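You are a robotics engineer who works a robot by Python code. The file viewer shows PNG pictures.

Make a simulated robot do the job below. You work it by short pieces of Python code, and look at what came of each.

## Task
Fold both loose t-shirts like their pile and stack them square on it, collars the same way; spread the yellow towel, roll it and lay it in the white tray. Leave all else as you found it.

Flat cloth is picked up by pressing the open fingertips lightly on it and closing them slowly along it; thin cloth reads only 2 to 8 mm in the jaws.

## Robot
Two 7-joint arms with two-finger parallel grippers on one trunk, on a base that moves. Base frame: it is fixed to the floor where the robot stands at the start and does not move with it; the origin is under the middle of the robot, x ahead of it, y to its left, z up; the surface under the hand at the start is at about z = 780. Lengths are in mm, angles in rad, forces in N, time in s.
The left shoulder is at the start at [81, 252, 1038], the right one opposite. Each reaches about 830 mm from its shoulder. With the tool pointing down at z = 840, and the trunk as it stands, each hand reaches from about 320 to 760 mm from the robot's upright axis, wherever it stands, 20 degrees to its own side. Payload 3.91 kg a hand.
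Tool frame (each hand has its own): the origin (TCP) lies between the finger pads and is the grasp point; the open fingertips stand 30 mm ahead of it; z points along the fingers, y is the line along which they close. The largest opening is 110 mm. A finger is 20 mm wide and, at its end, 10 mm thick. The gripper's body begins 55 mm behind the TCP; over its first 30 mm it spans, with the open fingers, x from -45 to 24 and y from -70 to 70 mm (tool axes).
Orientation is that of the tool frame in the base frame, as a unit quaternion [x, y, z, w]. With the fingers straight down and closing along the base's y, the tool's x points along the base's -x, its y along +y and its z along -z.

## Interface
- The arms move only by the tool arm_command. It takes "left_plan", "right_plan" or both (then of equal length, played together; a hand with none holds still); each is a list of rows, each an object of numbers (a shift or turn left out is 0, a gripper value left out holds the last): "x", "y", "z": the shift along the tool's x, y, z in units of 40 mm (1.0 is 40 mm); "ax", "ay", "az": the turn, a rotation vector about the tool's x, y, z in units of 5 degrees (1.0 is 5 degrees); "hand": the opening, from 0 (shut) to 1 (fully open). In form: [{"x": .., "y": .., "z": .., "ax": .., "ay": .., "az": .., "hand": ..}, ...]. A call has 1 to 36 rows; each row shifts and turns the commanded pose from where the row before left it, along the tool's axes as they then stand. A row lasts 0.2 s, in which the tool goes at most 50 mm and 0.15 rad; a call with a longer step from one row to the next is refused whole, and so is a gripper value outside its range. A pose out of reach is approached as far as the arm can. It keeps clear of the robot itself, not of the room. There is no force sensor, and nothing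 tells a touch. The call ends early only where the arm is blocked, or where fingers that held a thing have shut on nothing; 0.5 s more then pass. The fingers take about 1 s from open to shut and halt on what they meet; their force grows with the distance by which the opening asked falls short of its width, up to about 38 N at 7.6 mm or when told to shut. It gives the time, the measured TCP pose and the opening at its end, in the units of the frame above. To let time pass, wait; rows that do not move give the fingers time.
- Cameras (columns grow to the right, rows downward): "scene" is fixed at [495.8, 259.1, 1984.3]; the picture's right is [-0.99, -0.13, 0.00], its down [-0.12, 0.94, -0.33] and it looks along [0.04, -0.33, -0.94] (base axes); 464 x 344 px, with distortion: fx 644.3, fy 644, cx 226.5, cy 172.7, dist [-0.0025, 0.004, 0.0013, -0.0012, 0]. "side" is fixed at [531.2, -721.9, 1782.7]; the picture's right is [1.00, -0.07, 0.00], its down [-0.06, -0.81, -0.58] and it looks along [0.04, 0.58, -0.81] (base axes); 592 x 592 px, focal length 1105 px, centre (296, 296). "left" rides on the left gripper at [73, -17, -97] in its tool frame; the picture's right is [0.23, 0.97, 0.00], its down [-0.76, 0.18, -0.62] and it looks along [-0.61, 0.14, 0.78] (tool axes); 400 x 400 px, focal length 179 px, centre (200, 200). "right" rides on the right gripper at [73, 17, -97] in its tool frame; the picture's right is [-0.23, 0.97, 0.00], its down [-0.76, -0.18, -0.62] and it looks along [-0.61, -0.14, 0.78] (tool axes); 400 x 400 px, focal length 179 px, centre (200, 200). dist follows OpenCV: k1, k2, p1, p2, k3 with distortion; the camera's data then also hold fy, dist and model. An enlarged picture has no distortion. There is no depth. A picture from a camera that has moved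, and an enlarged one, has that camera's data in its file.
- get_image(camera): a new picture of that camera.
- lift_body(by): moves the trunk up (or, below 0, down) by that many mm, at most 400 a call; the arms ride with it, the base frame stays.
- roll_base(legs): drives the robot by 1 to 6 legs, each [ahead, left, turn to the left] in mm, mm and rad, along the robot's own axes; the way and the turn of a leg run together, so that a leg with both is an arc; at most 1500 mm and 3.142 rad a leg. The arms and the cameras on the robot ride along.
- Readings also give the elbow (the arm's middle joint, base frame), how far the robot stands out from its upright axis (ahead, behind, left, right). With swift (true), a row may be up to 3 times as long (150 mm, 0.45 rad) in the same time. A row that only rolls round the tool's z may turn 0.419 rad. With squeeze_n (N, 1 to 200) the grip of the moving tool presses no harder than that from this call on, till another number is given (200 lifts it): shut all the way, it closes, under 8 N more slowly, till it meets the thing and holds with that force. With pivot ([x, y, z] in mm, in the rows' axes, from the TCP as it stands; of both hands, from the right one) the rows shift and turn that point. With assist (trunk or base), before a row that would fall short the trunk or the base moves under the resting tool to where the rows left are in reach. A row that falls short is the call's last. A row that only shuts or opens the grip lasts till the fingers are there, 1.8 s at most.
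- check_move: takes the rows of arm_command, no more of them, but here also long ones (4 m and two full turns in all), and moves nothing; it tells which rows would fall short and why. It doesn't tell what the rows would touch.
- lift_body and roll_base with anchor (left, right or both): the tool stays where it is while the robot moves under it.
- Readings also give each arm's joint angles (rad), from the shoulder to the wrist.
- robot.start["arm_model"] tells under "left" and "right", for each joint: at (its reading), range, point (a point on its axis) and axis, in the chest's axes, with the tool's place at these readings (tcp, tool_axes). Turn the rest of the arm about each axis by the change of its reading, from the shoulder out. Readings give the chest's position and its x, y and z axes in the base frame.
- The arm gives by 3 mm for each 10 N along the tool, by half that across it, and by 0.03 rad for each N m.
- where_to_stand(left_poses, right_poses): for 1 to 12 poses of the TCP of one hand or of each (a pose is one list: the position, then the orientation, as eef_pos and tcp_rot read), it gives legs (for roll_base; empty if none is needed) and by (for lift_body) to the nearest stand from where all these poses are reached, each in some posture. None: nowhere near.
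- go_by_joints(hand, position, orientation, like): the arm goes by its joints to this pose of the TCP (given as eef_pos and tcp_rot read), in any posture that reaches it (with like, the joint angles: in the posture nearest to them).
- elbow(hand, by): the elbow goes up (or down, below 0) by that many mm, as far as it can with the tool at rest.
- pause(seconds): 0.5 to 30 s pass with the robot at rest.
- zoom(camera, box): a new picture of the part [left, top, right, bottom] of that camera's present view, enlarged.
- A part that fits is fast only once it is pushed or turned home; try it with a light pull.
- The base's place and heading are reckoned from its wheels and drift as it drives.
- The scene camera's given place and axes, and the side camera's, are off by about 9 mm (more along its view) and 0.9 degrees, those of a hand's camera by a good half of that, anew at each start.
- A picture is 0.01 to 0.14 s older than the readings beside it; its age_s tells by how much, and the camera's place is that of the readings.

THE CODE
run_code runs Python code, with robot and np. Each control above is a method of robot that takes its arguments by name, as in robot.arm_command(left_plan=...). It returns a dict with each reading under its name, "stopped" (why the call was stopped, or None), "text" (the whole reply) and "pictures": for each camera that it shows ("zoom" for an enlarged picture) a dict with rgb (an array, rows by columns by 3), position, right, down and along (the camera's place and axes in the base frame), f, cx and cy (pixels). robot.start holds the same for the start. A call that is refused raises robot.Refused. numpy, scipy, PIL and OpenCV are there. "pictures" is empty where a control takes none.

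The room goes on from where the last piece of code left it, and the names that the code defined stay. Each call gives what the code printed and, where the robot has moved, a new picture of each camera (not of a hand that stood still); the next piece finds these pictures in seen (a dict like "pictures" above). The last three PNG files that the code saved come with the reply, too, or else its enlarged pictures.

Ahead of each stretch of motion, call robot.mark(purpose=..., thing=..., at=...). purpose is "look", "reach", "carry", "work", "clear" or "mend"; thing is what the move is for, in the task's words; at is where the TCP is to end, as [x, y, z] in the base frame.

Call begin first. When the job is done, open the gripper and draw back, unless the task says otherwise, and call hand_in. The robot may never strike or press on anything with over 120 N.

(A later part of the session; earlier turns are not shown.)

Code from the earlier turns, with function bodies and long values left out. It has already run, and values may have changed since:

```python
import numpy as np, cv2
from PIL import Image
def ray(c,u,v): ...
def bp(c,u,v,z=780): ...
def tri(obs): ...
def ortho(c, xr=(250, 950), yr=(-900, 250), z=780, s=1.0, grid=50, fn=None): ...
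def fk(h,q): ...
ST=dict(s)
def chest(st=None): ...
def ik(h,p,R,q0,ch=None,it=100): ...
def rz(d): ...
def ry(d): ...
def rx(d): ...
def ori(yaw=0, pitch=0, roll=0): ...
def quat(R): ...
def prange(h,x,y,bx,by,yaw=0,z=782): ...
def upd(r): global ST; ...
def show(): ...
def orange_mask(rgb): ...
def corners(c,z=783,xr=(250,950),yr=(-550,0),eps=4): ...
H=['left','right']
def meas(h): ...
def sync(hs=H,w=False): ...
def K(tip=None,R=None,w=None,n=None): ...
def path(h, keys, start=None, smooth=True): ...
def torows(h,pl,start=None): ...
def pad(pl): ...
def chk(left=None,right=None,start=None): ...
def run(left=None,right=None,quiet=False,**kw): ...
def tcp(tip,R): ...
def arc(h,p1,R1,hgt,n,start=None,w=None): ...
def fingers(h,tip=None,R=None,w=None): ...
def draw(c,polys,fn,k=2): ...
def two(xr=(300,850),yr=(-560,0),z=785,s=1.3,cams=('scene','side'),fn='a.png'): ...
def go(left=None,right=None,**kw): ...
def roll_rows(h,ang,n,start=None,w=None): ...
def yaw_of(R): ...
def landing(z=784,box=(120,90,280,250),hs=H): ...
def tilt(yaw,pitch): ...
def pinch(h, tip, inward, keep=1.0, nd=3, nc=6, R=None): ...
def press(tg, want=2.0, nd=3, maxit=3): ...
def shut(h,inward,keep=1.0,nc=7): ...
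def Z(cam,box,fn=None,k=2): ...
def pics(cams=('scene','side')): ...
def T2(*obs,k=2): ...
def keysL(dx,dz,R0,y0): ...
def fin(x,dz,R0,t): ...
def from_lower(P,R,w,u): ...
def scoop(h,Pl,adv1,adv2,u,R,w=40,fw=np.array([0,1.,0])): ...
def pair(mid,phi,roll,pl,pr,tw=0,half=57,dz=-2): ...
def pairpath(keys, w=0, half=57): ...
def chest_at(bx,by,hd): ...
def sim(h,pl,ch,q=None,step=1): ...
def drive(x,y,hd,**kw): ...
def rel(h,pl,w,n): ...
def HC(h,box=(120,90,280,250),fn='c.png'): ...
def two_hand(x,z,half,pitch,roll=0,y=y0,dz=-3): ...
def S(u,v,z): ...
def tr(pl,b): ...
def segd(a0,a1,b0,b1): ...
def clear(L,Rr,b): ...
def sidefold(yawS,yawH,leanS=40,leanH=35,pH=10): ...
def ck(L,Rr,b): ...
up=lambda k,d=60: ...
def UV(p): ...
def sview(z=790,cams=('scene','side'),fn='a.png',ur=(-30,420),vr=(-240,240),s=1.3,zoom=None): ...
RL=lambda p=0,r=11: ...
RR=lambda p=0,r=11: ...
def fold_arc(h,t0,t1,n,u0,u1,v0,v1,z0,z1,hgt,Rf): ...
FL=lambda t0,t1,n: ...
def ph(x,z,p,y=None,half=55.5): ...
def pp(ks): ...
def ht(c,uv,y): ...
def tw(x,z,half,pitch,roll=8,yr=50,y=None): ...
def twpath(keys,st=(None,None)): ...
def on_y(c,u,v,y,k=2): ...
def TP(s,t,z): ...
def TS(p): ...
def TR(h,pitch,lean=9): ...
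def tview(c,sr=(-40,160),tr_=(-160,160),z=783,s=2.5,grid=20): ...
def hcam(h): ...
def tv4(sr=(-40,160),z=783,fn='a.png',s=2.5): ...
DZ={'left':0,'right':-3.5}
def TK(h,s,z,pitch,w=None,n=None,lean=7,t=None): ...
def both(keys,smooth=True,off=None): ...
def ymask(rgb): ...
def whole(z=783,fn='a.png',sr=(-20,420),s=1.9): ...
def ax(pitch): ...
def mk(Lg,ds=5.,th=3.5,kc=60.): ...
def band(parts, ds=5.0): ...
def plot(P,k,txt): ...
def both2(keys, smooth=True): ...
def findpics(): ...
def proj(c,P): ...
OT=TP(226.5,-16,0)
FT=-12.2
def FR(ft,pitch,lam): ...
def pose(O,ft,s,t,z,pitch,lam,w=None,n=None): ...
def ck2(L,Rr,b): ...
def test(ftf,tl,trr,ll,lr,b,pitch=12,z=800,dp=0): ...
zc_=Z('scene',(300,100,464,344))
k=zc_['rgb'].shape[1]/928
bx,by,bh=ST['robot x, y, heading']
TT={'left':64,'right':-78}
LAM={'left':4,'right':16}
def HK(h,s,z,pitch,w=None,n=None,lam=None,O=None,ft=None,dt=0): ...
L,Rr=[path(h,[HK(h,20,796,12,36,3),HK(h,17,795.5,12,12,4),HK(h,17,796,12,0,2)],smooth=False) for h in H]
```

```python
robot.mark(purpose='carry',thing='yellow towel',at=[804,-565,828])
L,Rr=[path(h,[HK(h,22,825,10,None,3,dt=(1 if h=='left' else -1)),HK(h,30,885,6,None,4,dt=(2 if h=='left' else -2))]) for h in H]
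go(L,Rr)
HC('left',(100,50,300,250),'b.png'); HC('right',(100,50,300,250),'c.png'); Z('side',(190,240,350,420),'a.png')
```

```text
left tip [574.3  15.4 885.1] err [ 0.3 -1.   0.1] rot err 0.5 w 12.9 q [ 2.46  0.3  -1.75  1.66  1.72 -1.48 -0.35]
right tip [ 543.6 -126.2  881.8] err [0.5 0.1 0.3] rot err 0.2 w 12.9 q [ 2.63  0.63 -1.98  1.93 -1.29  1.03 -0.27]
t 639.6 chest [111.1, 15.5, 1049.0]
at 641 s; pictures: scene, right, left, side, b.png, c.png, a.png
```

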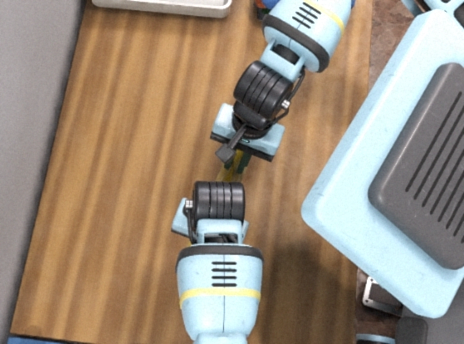

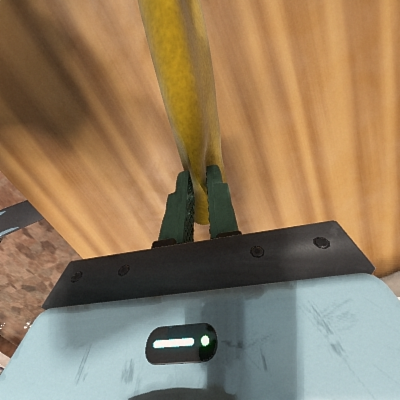

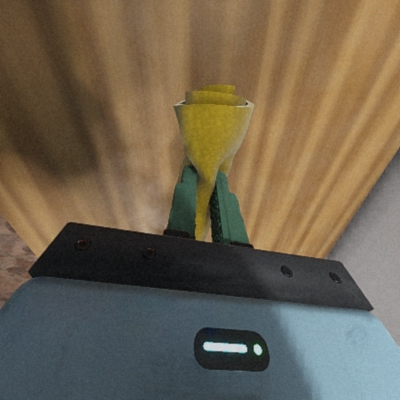

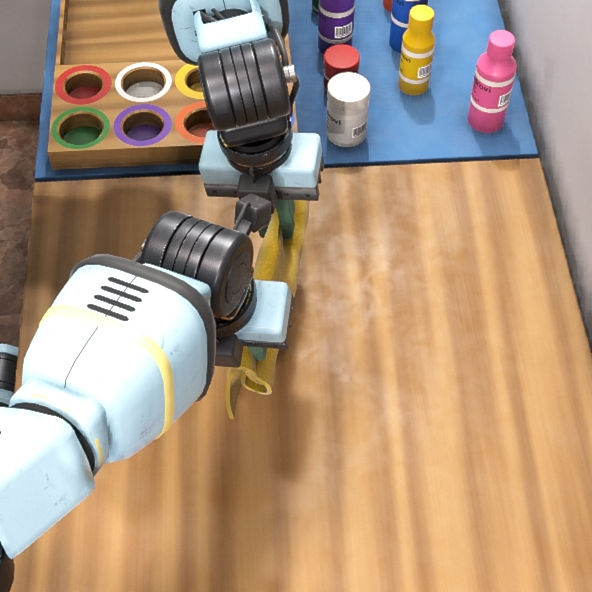

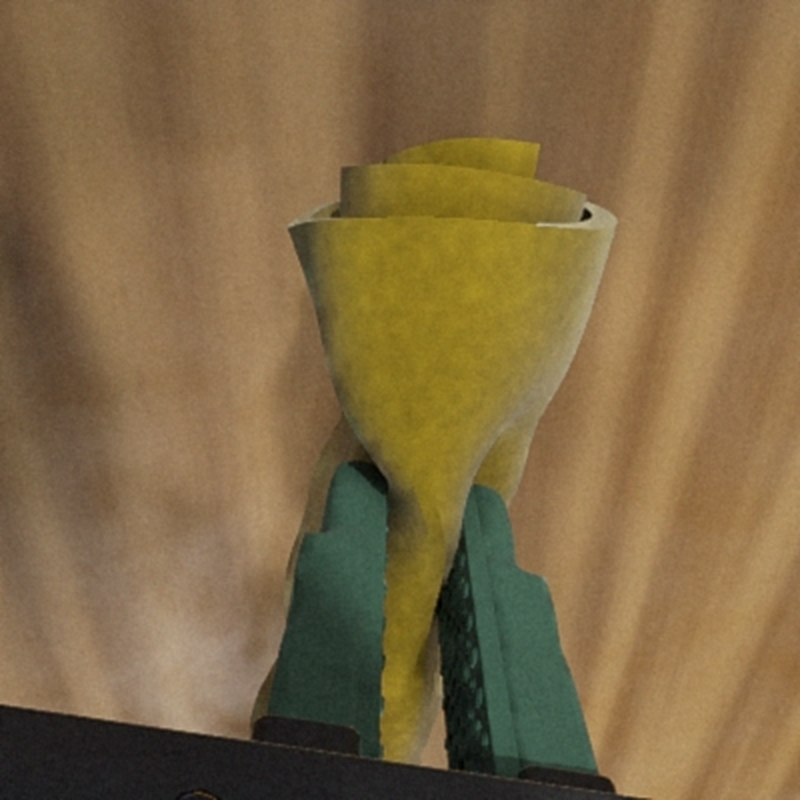

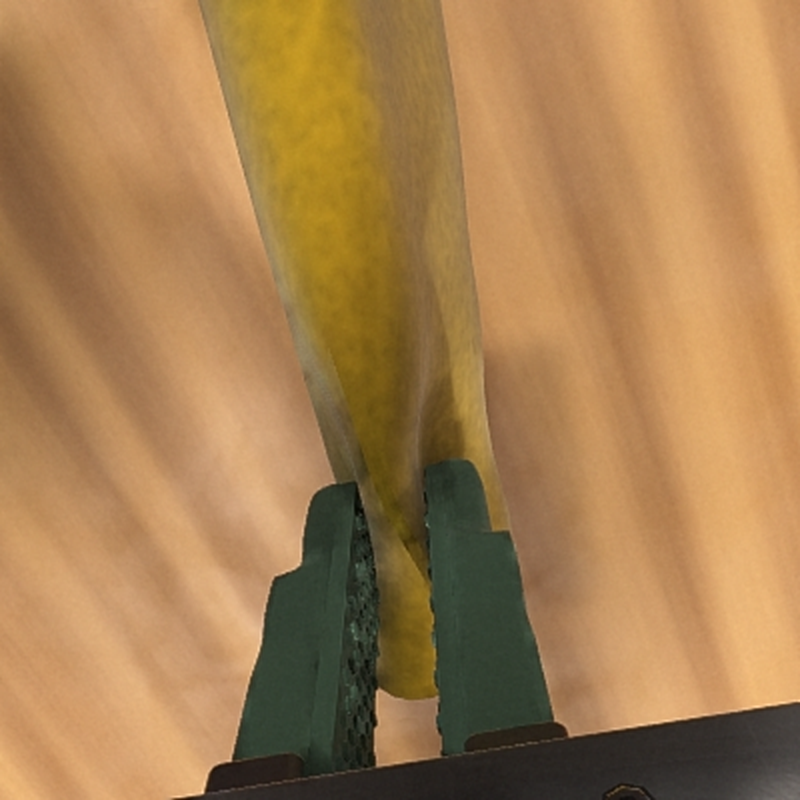

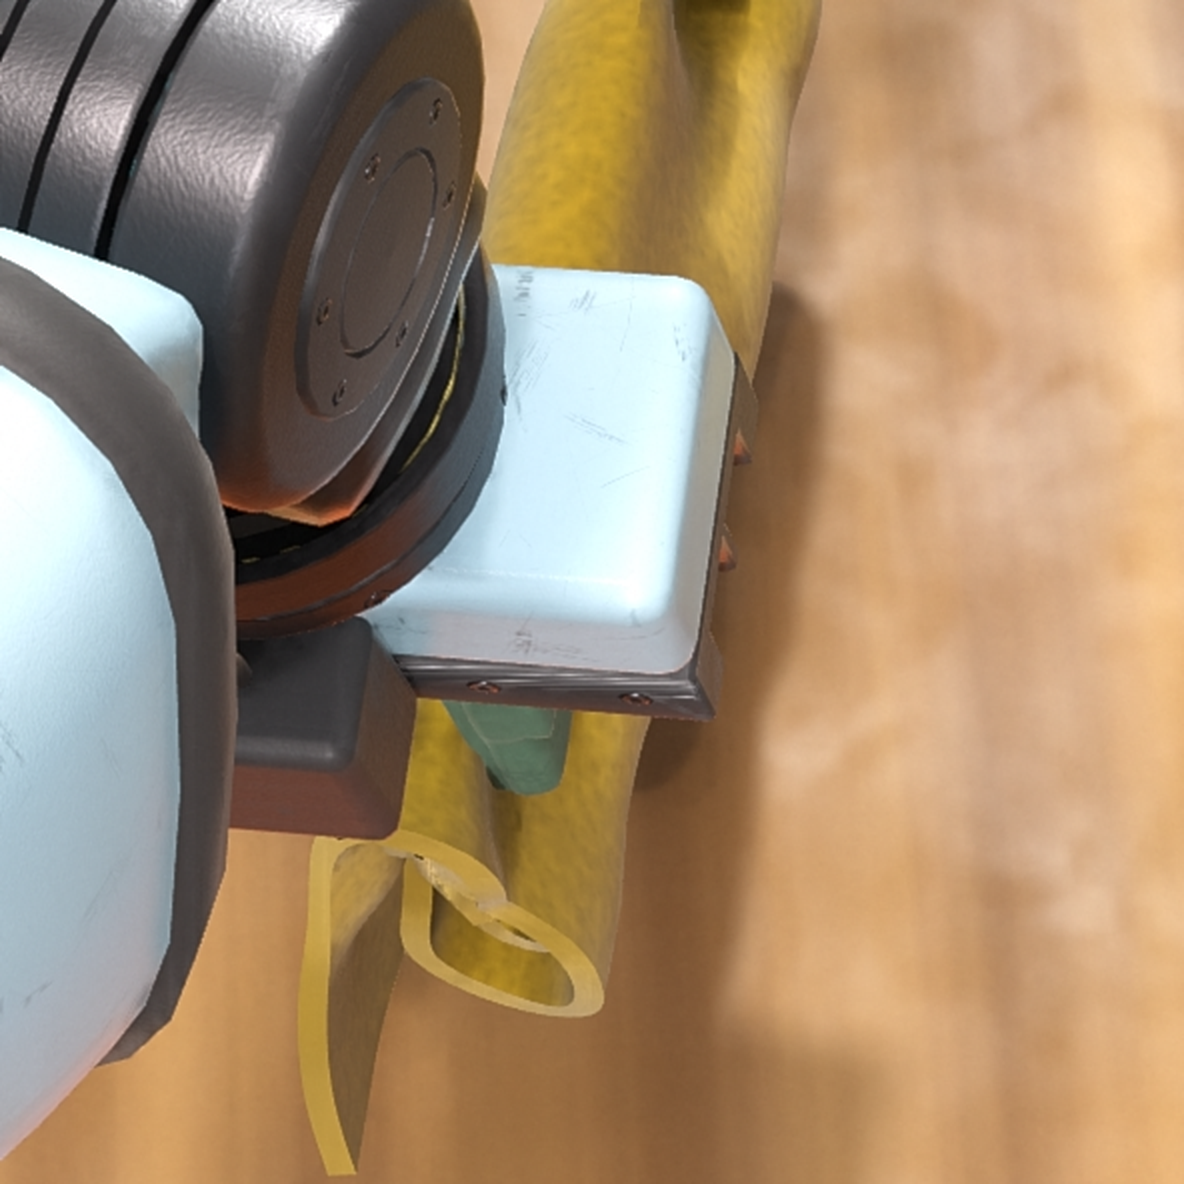

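```python
TT={'left':66,'right':-80}
O0=TP(30,0,0); O1=np.array([645,40,0.])
def carry(keys):
    # keys: (O,ft,s,z,pitchL,pitchR,lamL,lamR,w,n)
    return [path(h,[HK(h,s,z,(pl if h=='left' else pr),w,n,lam=(ll if h=='left' else lr),O=O,ft=ft) for (O,ft,s,z,pl,pr,ll,lr,w,n) in keys]) for h in H]
L,Rr=carry([(O0+(O1-O0)*.4,-24,0,940,10,4,6,18,None,4),(O1,-40,0,975,14,2,8,20,None,5)])
go(L,Rr)
if ST['stopped'] is None and min(ST['left_gripper_width'],ST['right_gripper_width'])>9:
    drive(52,-390,-26)
HC('left',(0,0,400,400),'b.png'); HC('right',(0,0,400,400),'c.png')
```

```text
left tip [686.4  89.8 975.3] err [-1.  -0.7  0.3] rot err 0.4 w 12.9 q [ 2.52  0.45 -1.67  1.42  1.67 -1.5  -1.18]
right tip [594.6 -21.4 971.3] err [ 1.  -0.1 -0.2] rot err 0.5 w 11.8 q [ 2.69  0.31 -1.84  1.61 -1.2   1.13  0.26]
t 643.4 chest [111.0, 15.6, 1049.1]
left tip [ 678.6 -523.   975.3] z [ 0.24 -0.13 -0.96] y [ 0.5  -0.83  0.24] w 12.9 q [ 2.52  0.45 -1.67  1.43  1.66 -1.5  -1.18]
right tip [ 555.4 -597.8  971.5] z [ 0.31  0.15 -0.94] y [ 0.52 -0.85  0.04] w 11.8 q [ 2.69  0.31 -1.84  1.61 -1.2   1.13  0.26]
t 648.0 base [52.1, -378.7, -0.439] chest [110.8, -404.4, 1049.0] stopped None
at 649 s; pictures: scene, right, left, side, b.png, c.png
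```

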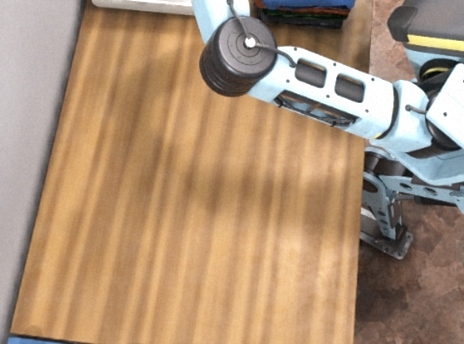

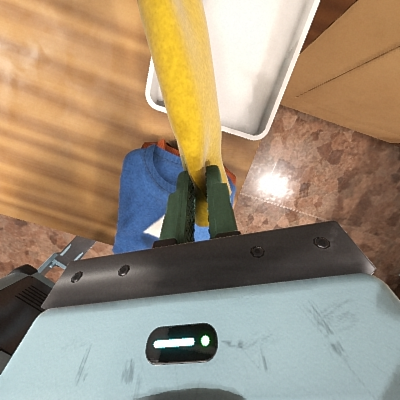

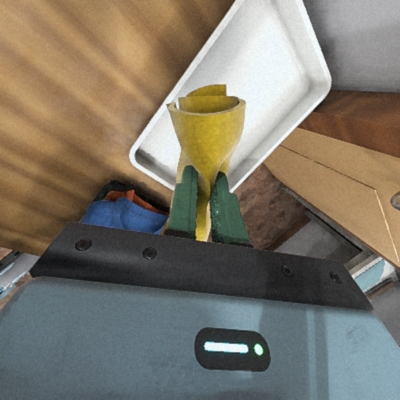

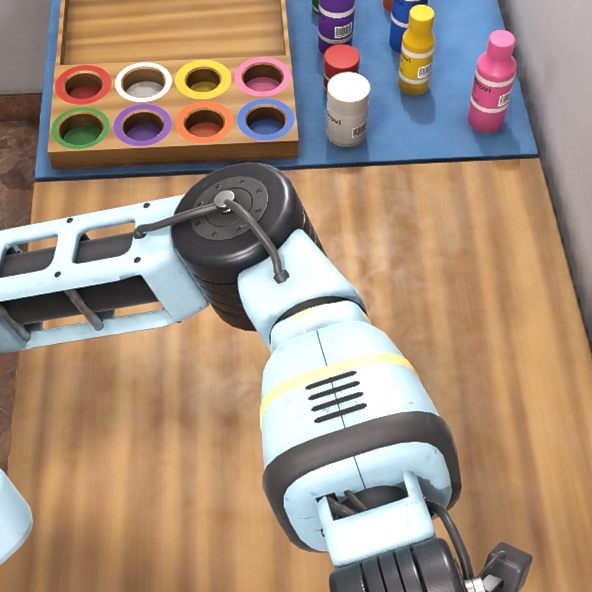

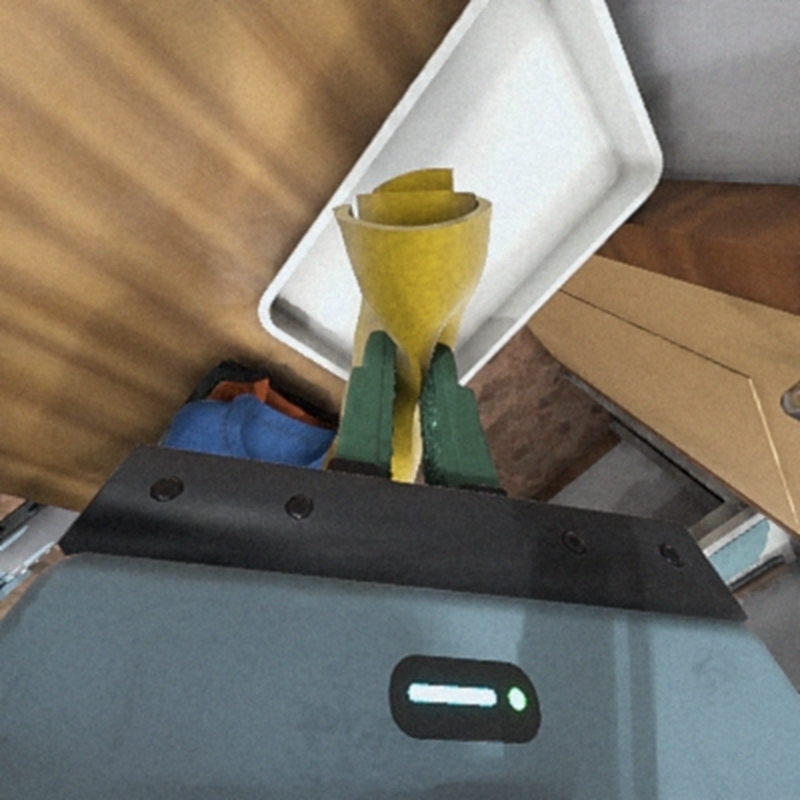

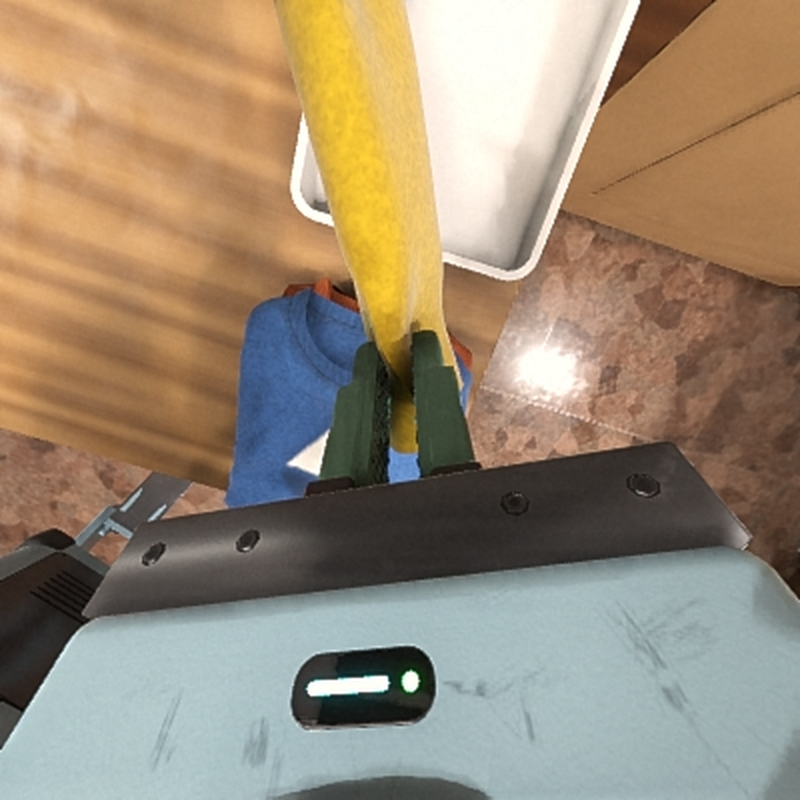

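```python
cl=HC('left',(0,0,400,400)); cr=HC('right',(0,0,400,400))
ims=[ortho(c,(540,940),(-720,-440),z=z,s=2,grid=20) for c,z in ((cl,828),(cr,828),(cl,783))]
w,hh=ims[0].size; W=Image.new('RGB',(3*w,hh))
for i,im in enumerate(ims): W.paste(im,(i*w,0))
W.save('a.png'); print(cl['position'],cr['position'])
```

```text
[ 699.3 -451.1 1103.5] [ 581.6 -594.  1117.3]
at 649 s; pictures: c.png, a.png
```

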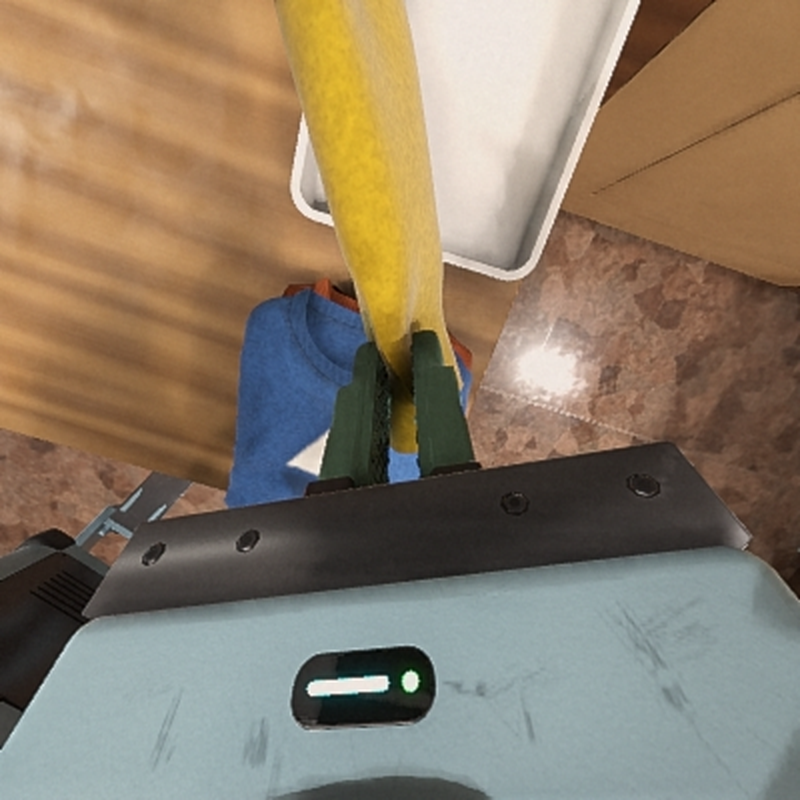

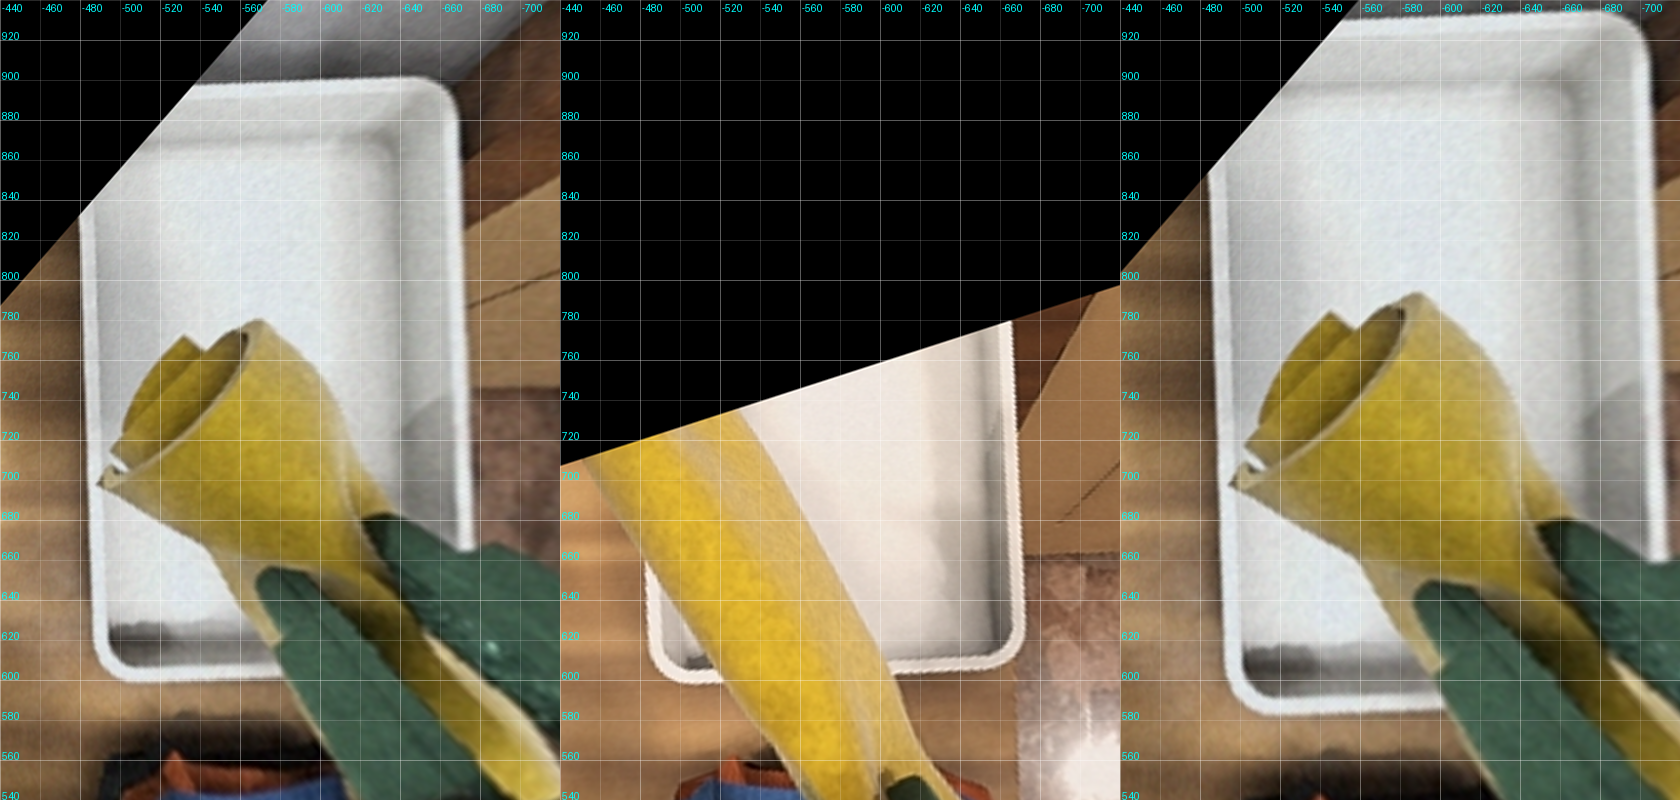

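```python
FTF=-88.0; Cc=np.array([748,-577,0.]); OF=Cc-rz(FTF)@[32,0,0]
pl,_=meas('left'); pr,_=meas('right'); d=pl-pr
ft0=np.degrees(np.arctan2(d[1],d[0]))-90; Oc=pl-rz(ft0)@[0,66,0]; Oc[2]=0; print(ft0,Oc)
Oe=OF+rz(FTF)@[68,0,0]
keysA=[(Oc+(Oe-Oc)*.5,(ft0+FTF)/2,0,962,18,3,10,22,None,4),(OF,FTF,68,898,21,5,12,24,None,5)]
keysB=[(OF,FTF,70,850,21,6,12,24,None,3),(OF,FTF,54,830,21,7,12,24,None,2),(OF,FTF,34,813,20,8,12,23,None,2),(OF,FTF,18,803,18,9,12,22,None,2)]
L,Rr=carry(keysA+keysB); r=chk(L,Rr)
if 'every row is in reach' in r['text']:
    L,Rr=carry(keysA); go(L,Rr)
    cl=HC('left',(0,0,400,400),'b.png'); cr=HC('right',(0,0,400,400),'c.png')
    ims=[ortho(c,(540,940),(-720,-440),z=z,s=2,grid=20) for c,z in ((cl,828),(cr,828),(cl,885))]
    w,hh=ims[0].size; W=Image.new('RGB',(3*w,hh))
    for i,im in enumerate(ims): W.paste(im,(i*w,0))
    W.save('a.png'); print(cl['position'],cr['position'])
```

```text
-58.72826009084548 [ 622.24 -557.26    0.  ]
check: every row is in reach
left tip [ 813.8 -610.1  898. ] err [-1.4  0.6 -0. ] rot err 0.3 w 12.6 q [ 2.25 -0.02 -1.53  0.28  1.67 -1.26 -2.35]
right tip [ 669.2 -615.4  894.9] err [-0.1  0.4  0.4] rot err 0.3 w 11.8 q [ 2.54  0.01 -2.01  1.19 -1.37  1.04  0.66]
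t 651.7 chest [110.7, -404.5, 1049.5]
[ 855.6 -541.1 1021.9] [ 683.6 -618.8 1042.4]
at 652 s; pictures: scene, right, left, side, b.png, c.png, a.png
```

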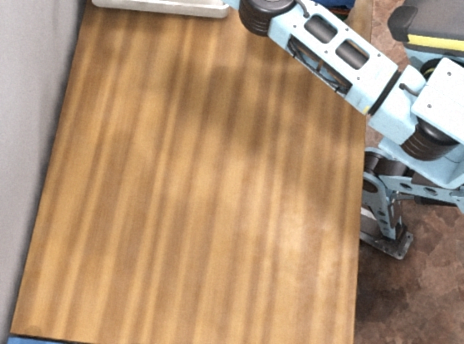

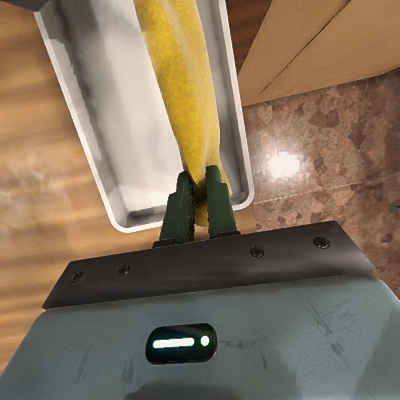

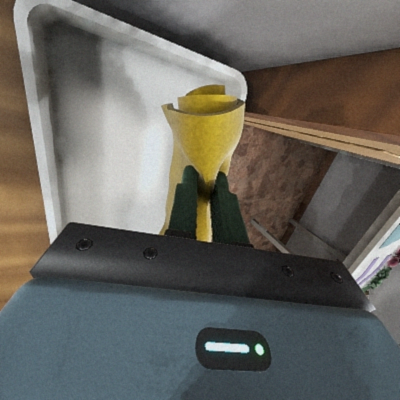

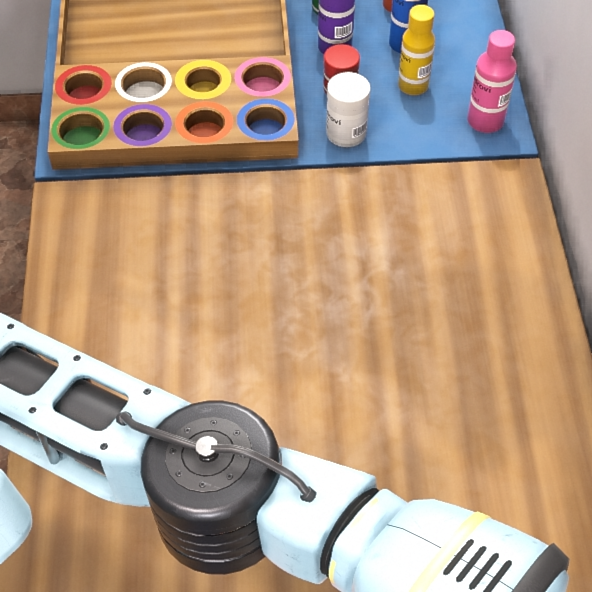

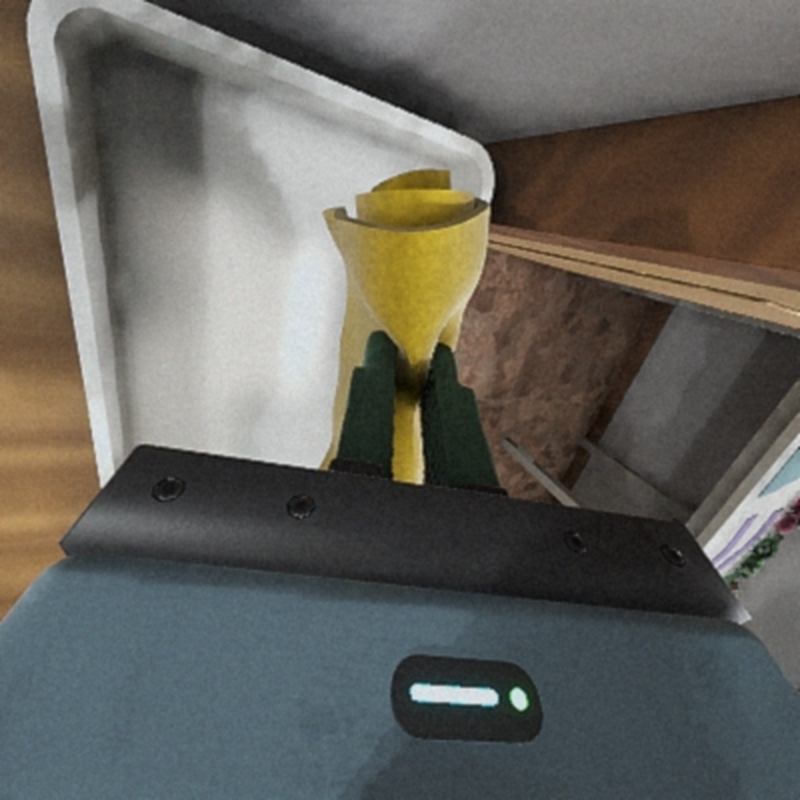

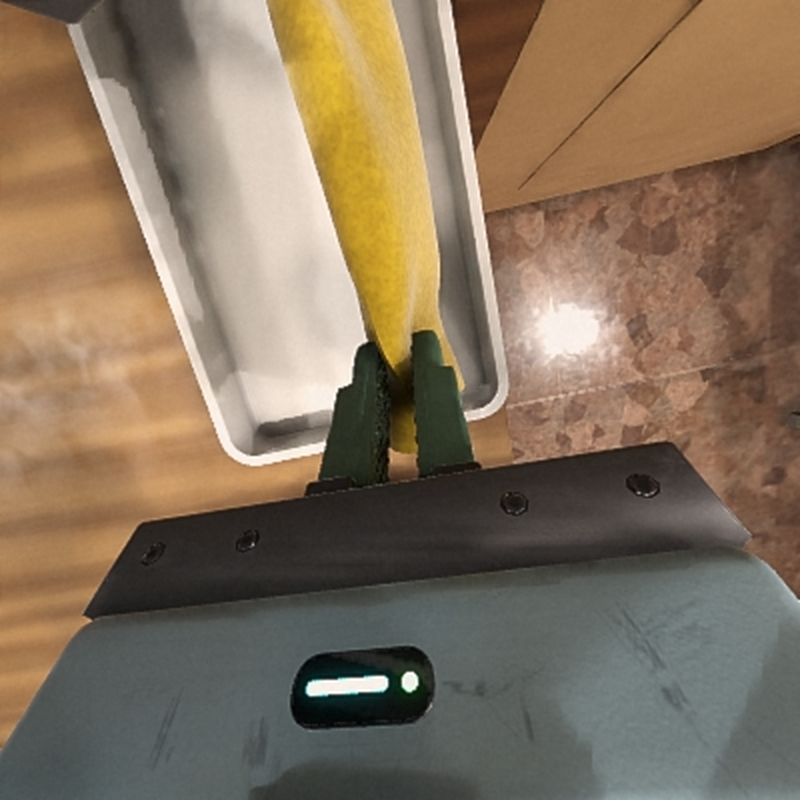

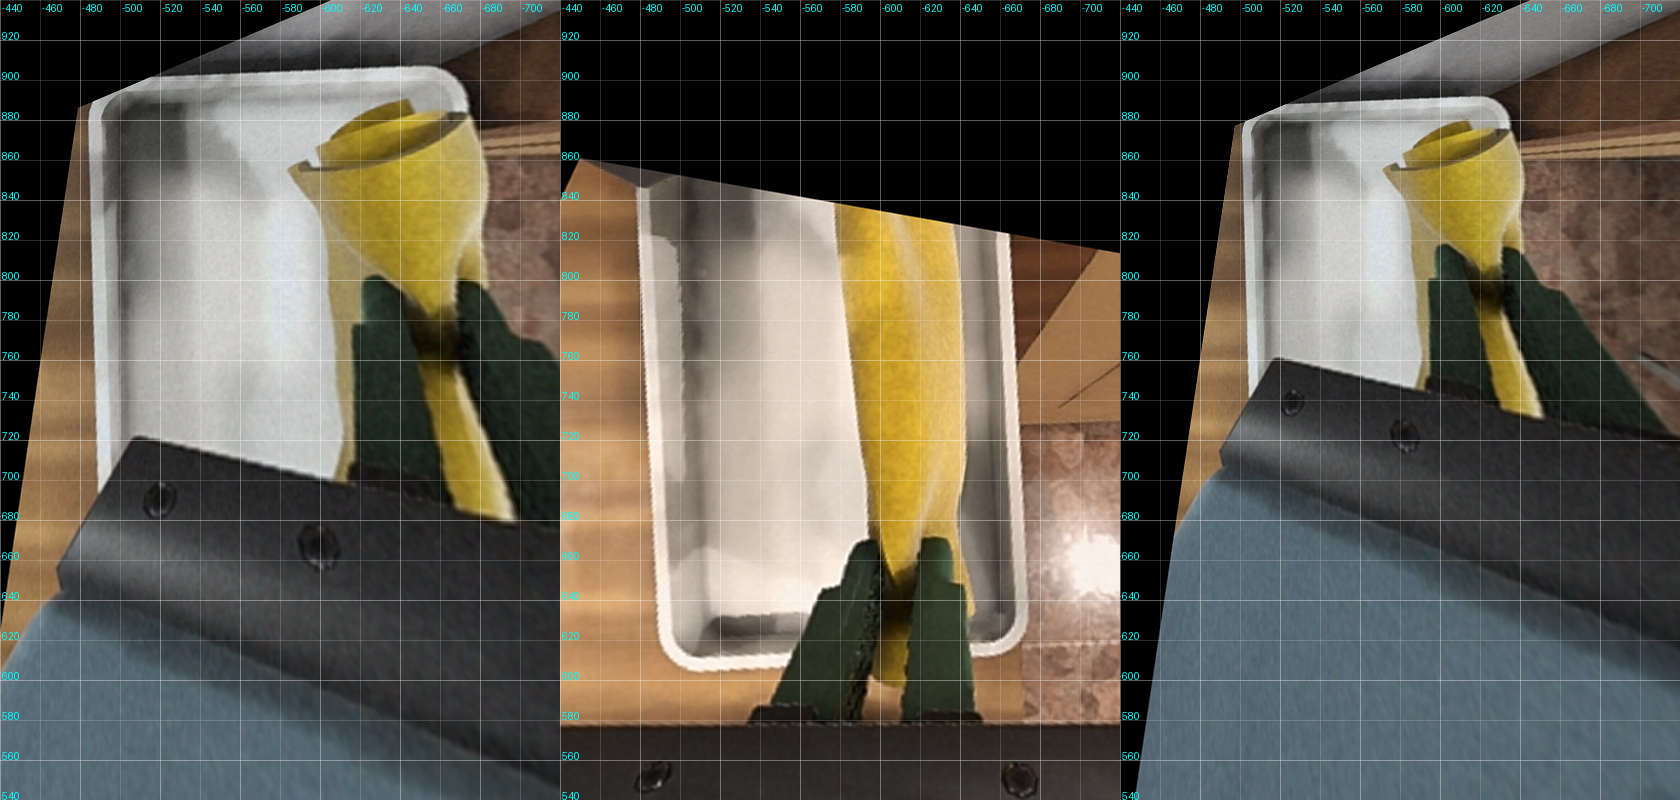

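```python
Cc=np.array([753,-577,0.]); OF=Cc-rz(FTF)@[32,0,0]
keysB=[(OF,FTF,68,852,22,6,13,24,None,3),(OF,FTF,54,834,22,7,13,24,None,2),(OF,FTF,34,818,21,9,12,23,None,2),(OF,FTF,19,808,19,10,12,22,None,2)]
L,Rr=carry(keysB); go(L,Rr)
cl=HC('left',(60,20,340,300),'b.png'); cr=HC('right',(60,20,340,300),'c.png')
```

```text
left tip [ 818.1 -561.6  808.9] err [-0.4  0.1  0.9] rot err 0.4 w 12.6 q [ 2.14  0.25 -1.63  0.7   1.64 -1.12 -2.19]
right tip [ 673.  -567.6  805.2] err [ 0.4 -0.8  0.7] rot err 0.3 w 11.8 q [ 2.42 -0.19 -2.13  1.08 -1.46  1.01  0.78]
t 654.8 chest [110.4, -404.3, 1049.1]
at 655 s; pictures: scene, right, left, side, b.png, c.png
```

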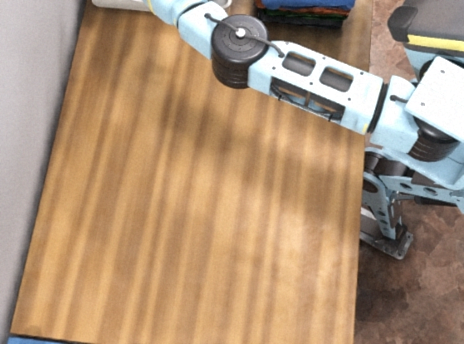

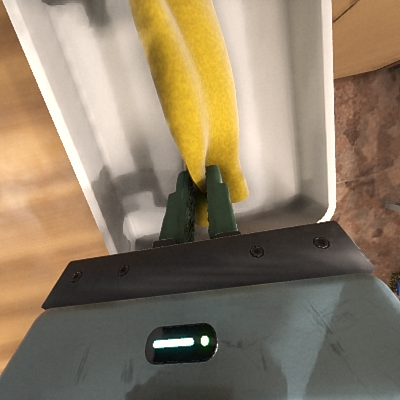

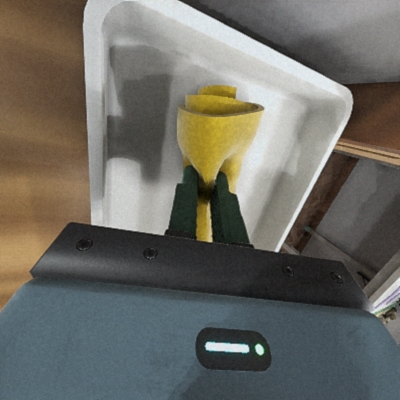

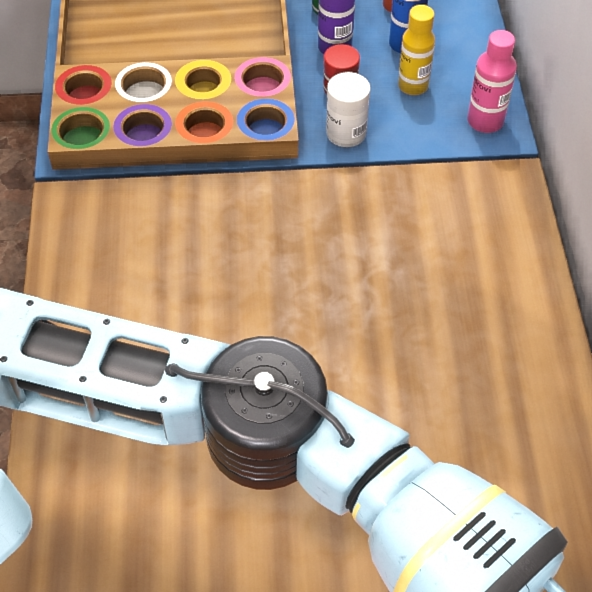

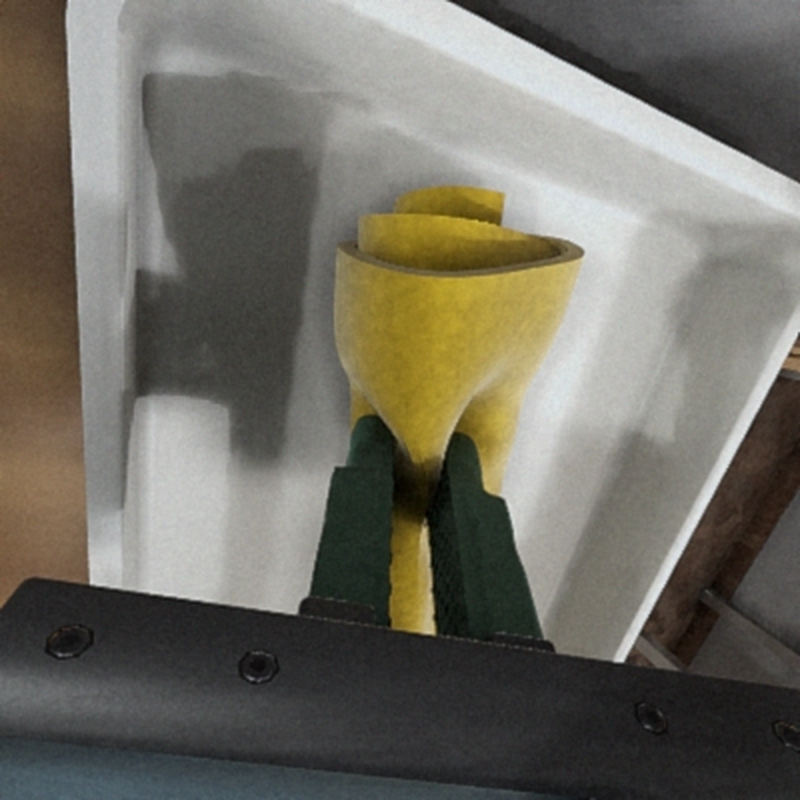

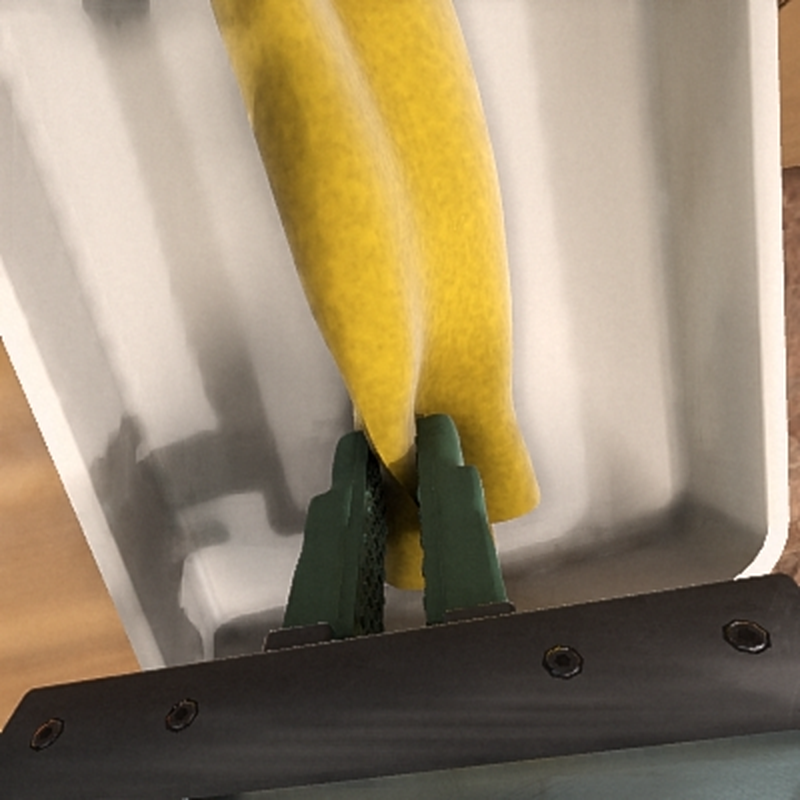

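```python
robot.mark(purpose='clear',thing='yellow towel',at=[800,-560,950])
keysC=[(OF,FTF,19,807,19,10,12,22,26,3),(OF,FTF,21,812,19,10,12,22,44,3),(OF,FTF,20,850,19,9,12,23,54,3),(OF-[12,0,0],FTF,12,915,19,6,12,24,64,3)]
L,Rr=carry(keysC); go(L,Rr)
cl=HC('left',(60,20,340,300),'b.png'); cr=HC('right',(60,20,340,300),'c.png')
ims=[ortho(c,(540,940),(-720,-440),z=z,s=2,grid=20) for c,z in ((HC('left',(0,0,400,400),None),800),(HC('right',(0,0,400,400),None),800))]
w,hh=ims[0].size; W=Image.new('RGB',(2*w,hh))
for i,im in enumerate(ims): W.paste(im,(i*w,0))
W.save('a.png')
```

```text
left tip [ 806.2 -553.9  915.3] err [-0.1  0.8  0.3] rot err 0.3 w 64.4 q [ 2.3   0.3  -1.6   0.82  1.66 -1.28 -2.12]
right tip [ 660.  -559.9  912. ] err [-0.3 -0.1  0.5] rot err 0.1 w 63.6 q [ 2.59 -0.09 -1.99  1.19 -1.37  1.1   0.76]
t 667.7 chest [110.7, -404.2, 1049.1]
at 668 s; pictures: scene, right, left, side, b.png, c.png, a.png
```

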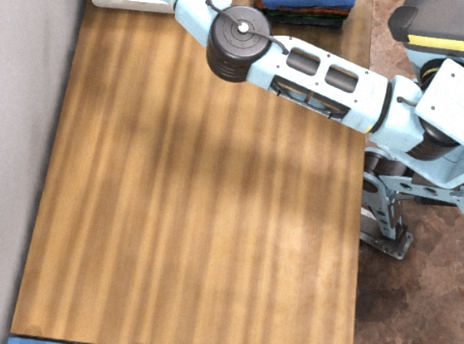

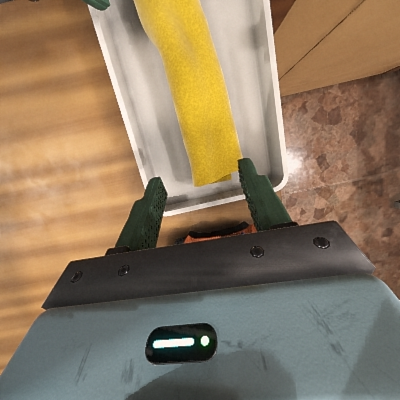

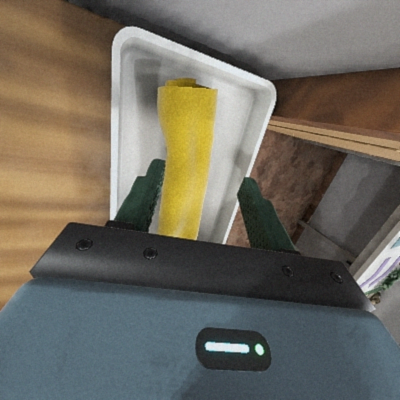

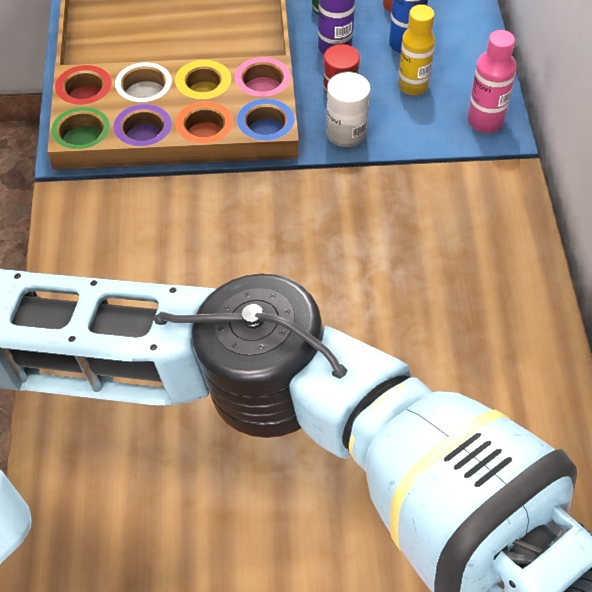

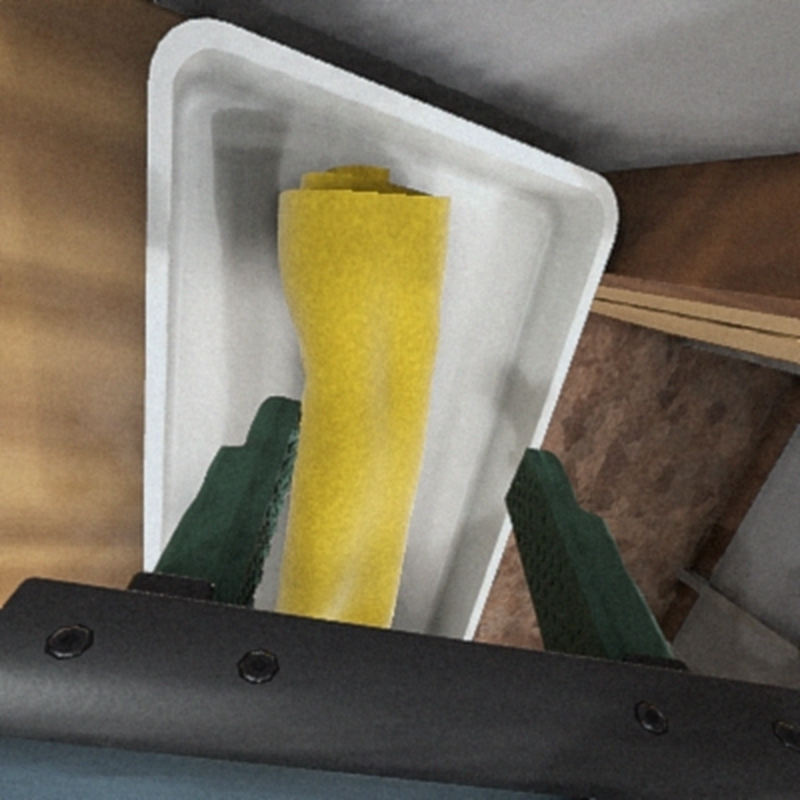

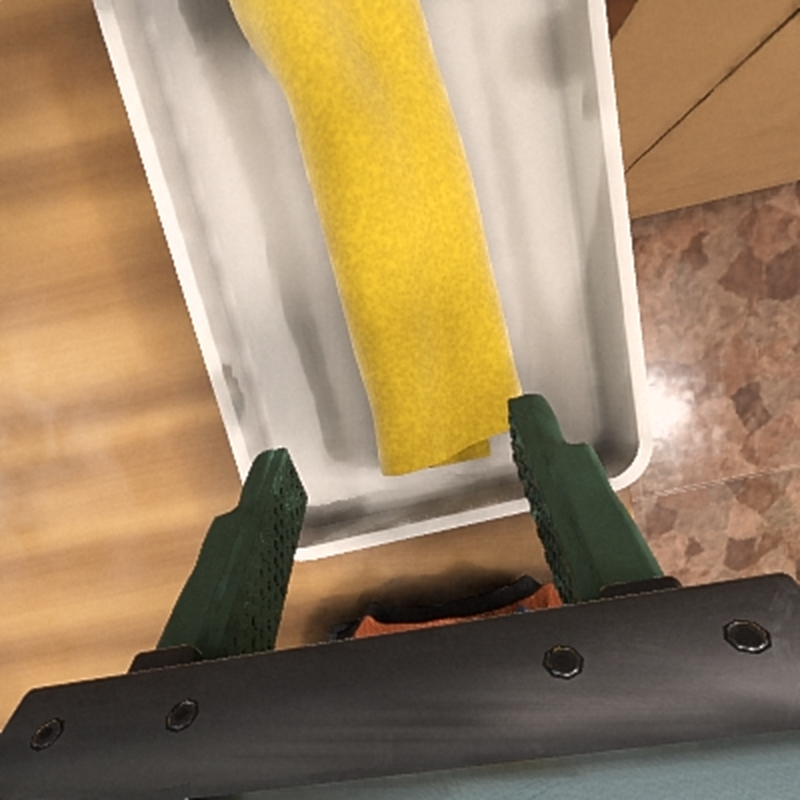

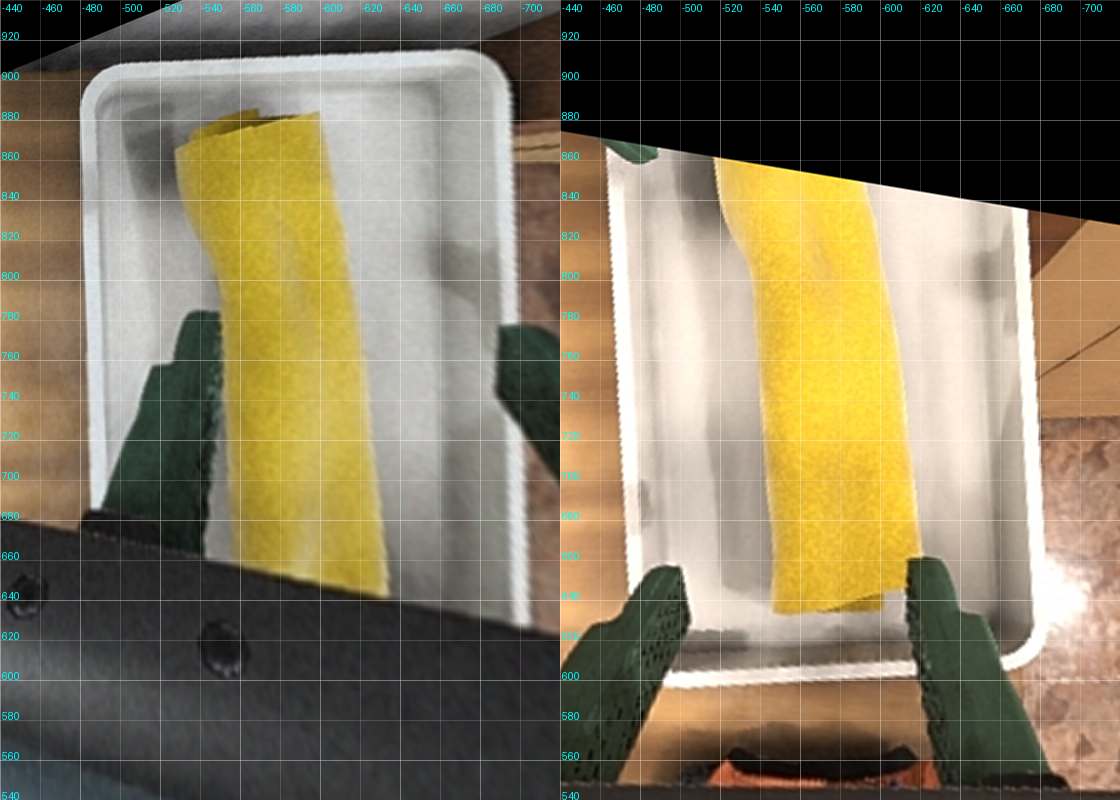

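```python
robot.mark(purpose='clear',thing='yellow towel',at=[620,-420,1080])
L=path('left',[K((760,-530,985),FR(-80,16,12),85,4),K((620,-420,1050),FR(-60,10,6),110,6)])
Rr=path('right',[K((600,-570,995),FR(-84,4,20),85,4),K((430,-610,1060),FR(-76,0,8),110,6)])
go(L,Rr)
cl=HC('left',(0,0,400,400),'b.png'); cr=HC('right',(0,0,400,400),'c.png')
ims=[ortho(c,(280,940),(-720,-440),z=z,s=1.6,grid=20) for c,z in ((cl,800),(cl,878),(cr,878))]
w,hh=ims[0].size; W=Image.new('RGB',(3*w,hh))
for i,im in enumerate(ims): W.paste(im,(i*w,0))
W.save('a.png')
```

```text
left tip [ 620.  -420.1 1050. ] err [-0.  -0.1  0. ] rot err 0.2 w 109.9 q [ 2.69  0.7  -1.6   1.69  1.85 -1.71 -1.16]
right tip [ 429.8 -610.3 1059.9] err [-0.2 -0.3 -0.1] rot err 0.2 w 109.9 q [ 2.74  0.43 -1.52  1.78 -1.08  1.63  0.72]
t 670.3 chest [111.0, -404.3, 1048.7]
at 670 s; pictures: scene, right, left, side, b.png, c.png, a.png
```

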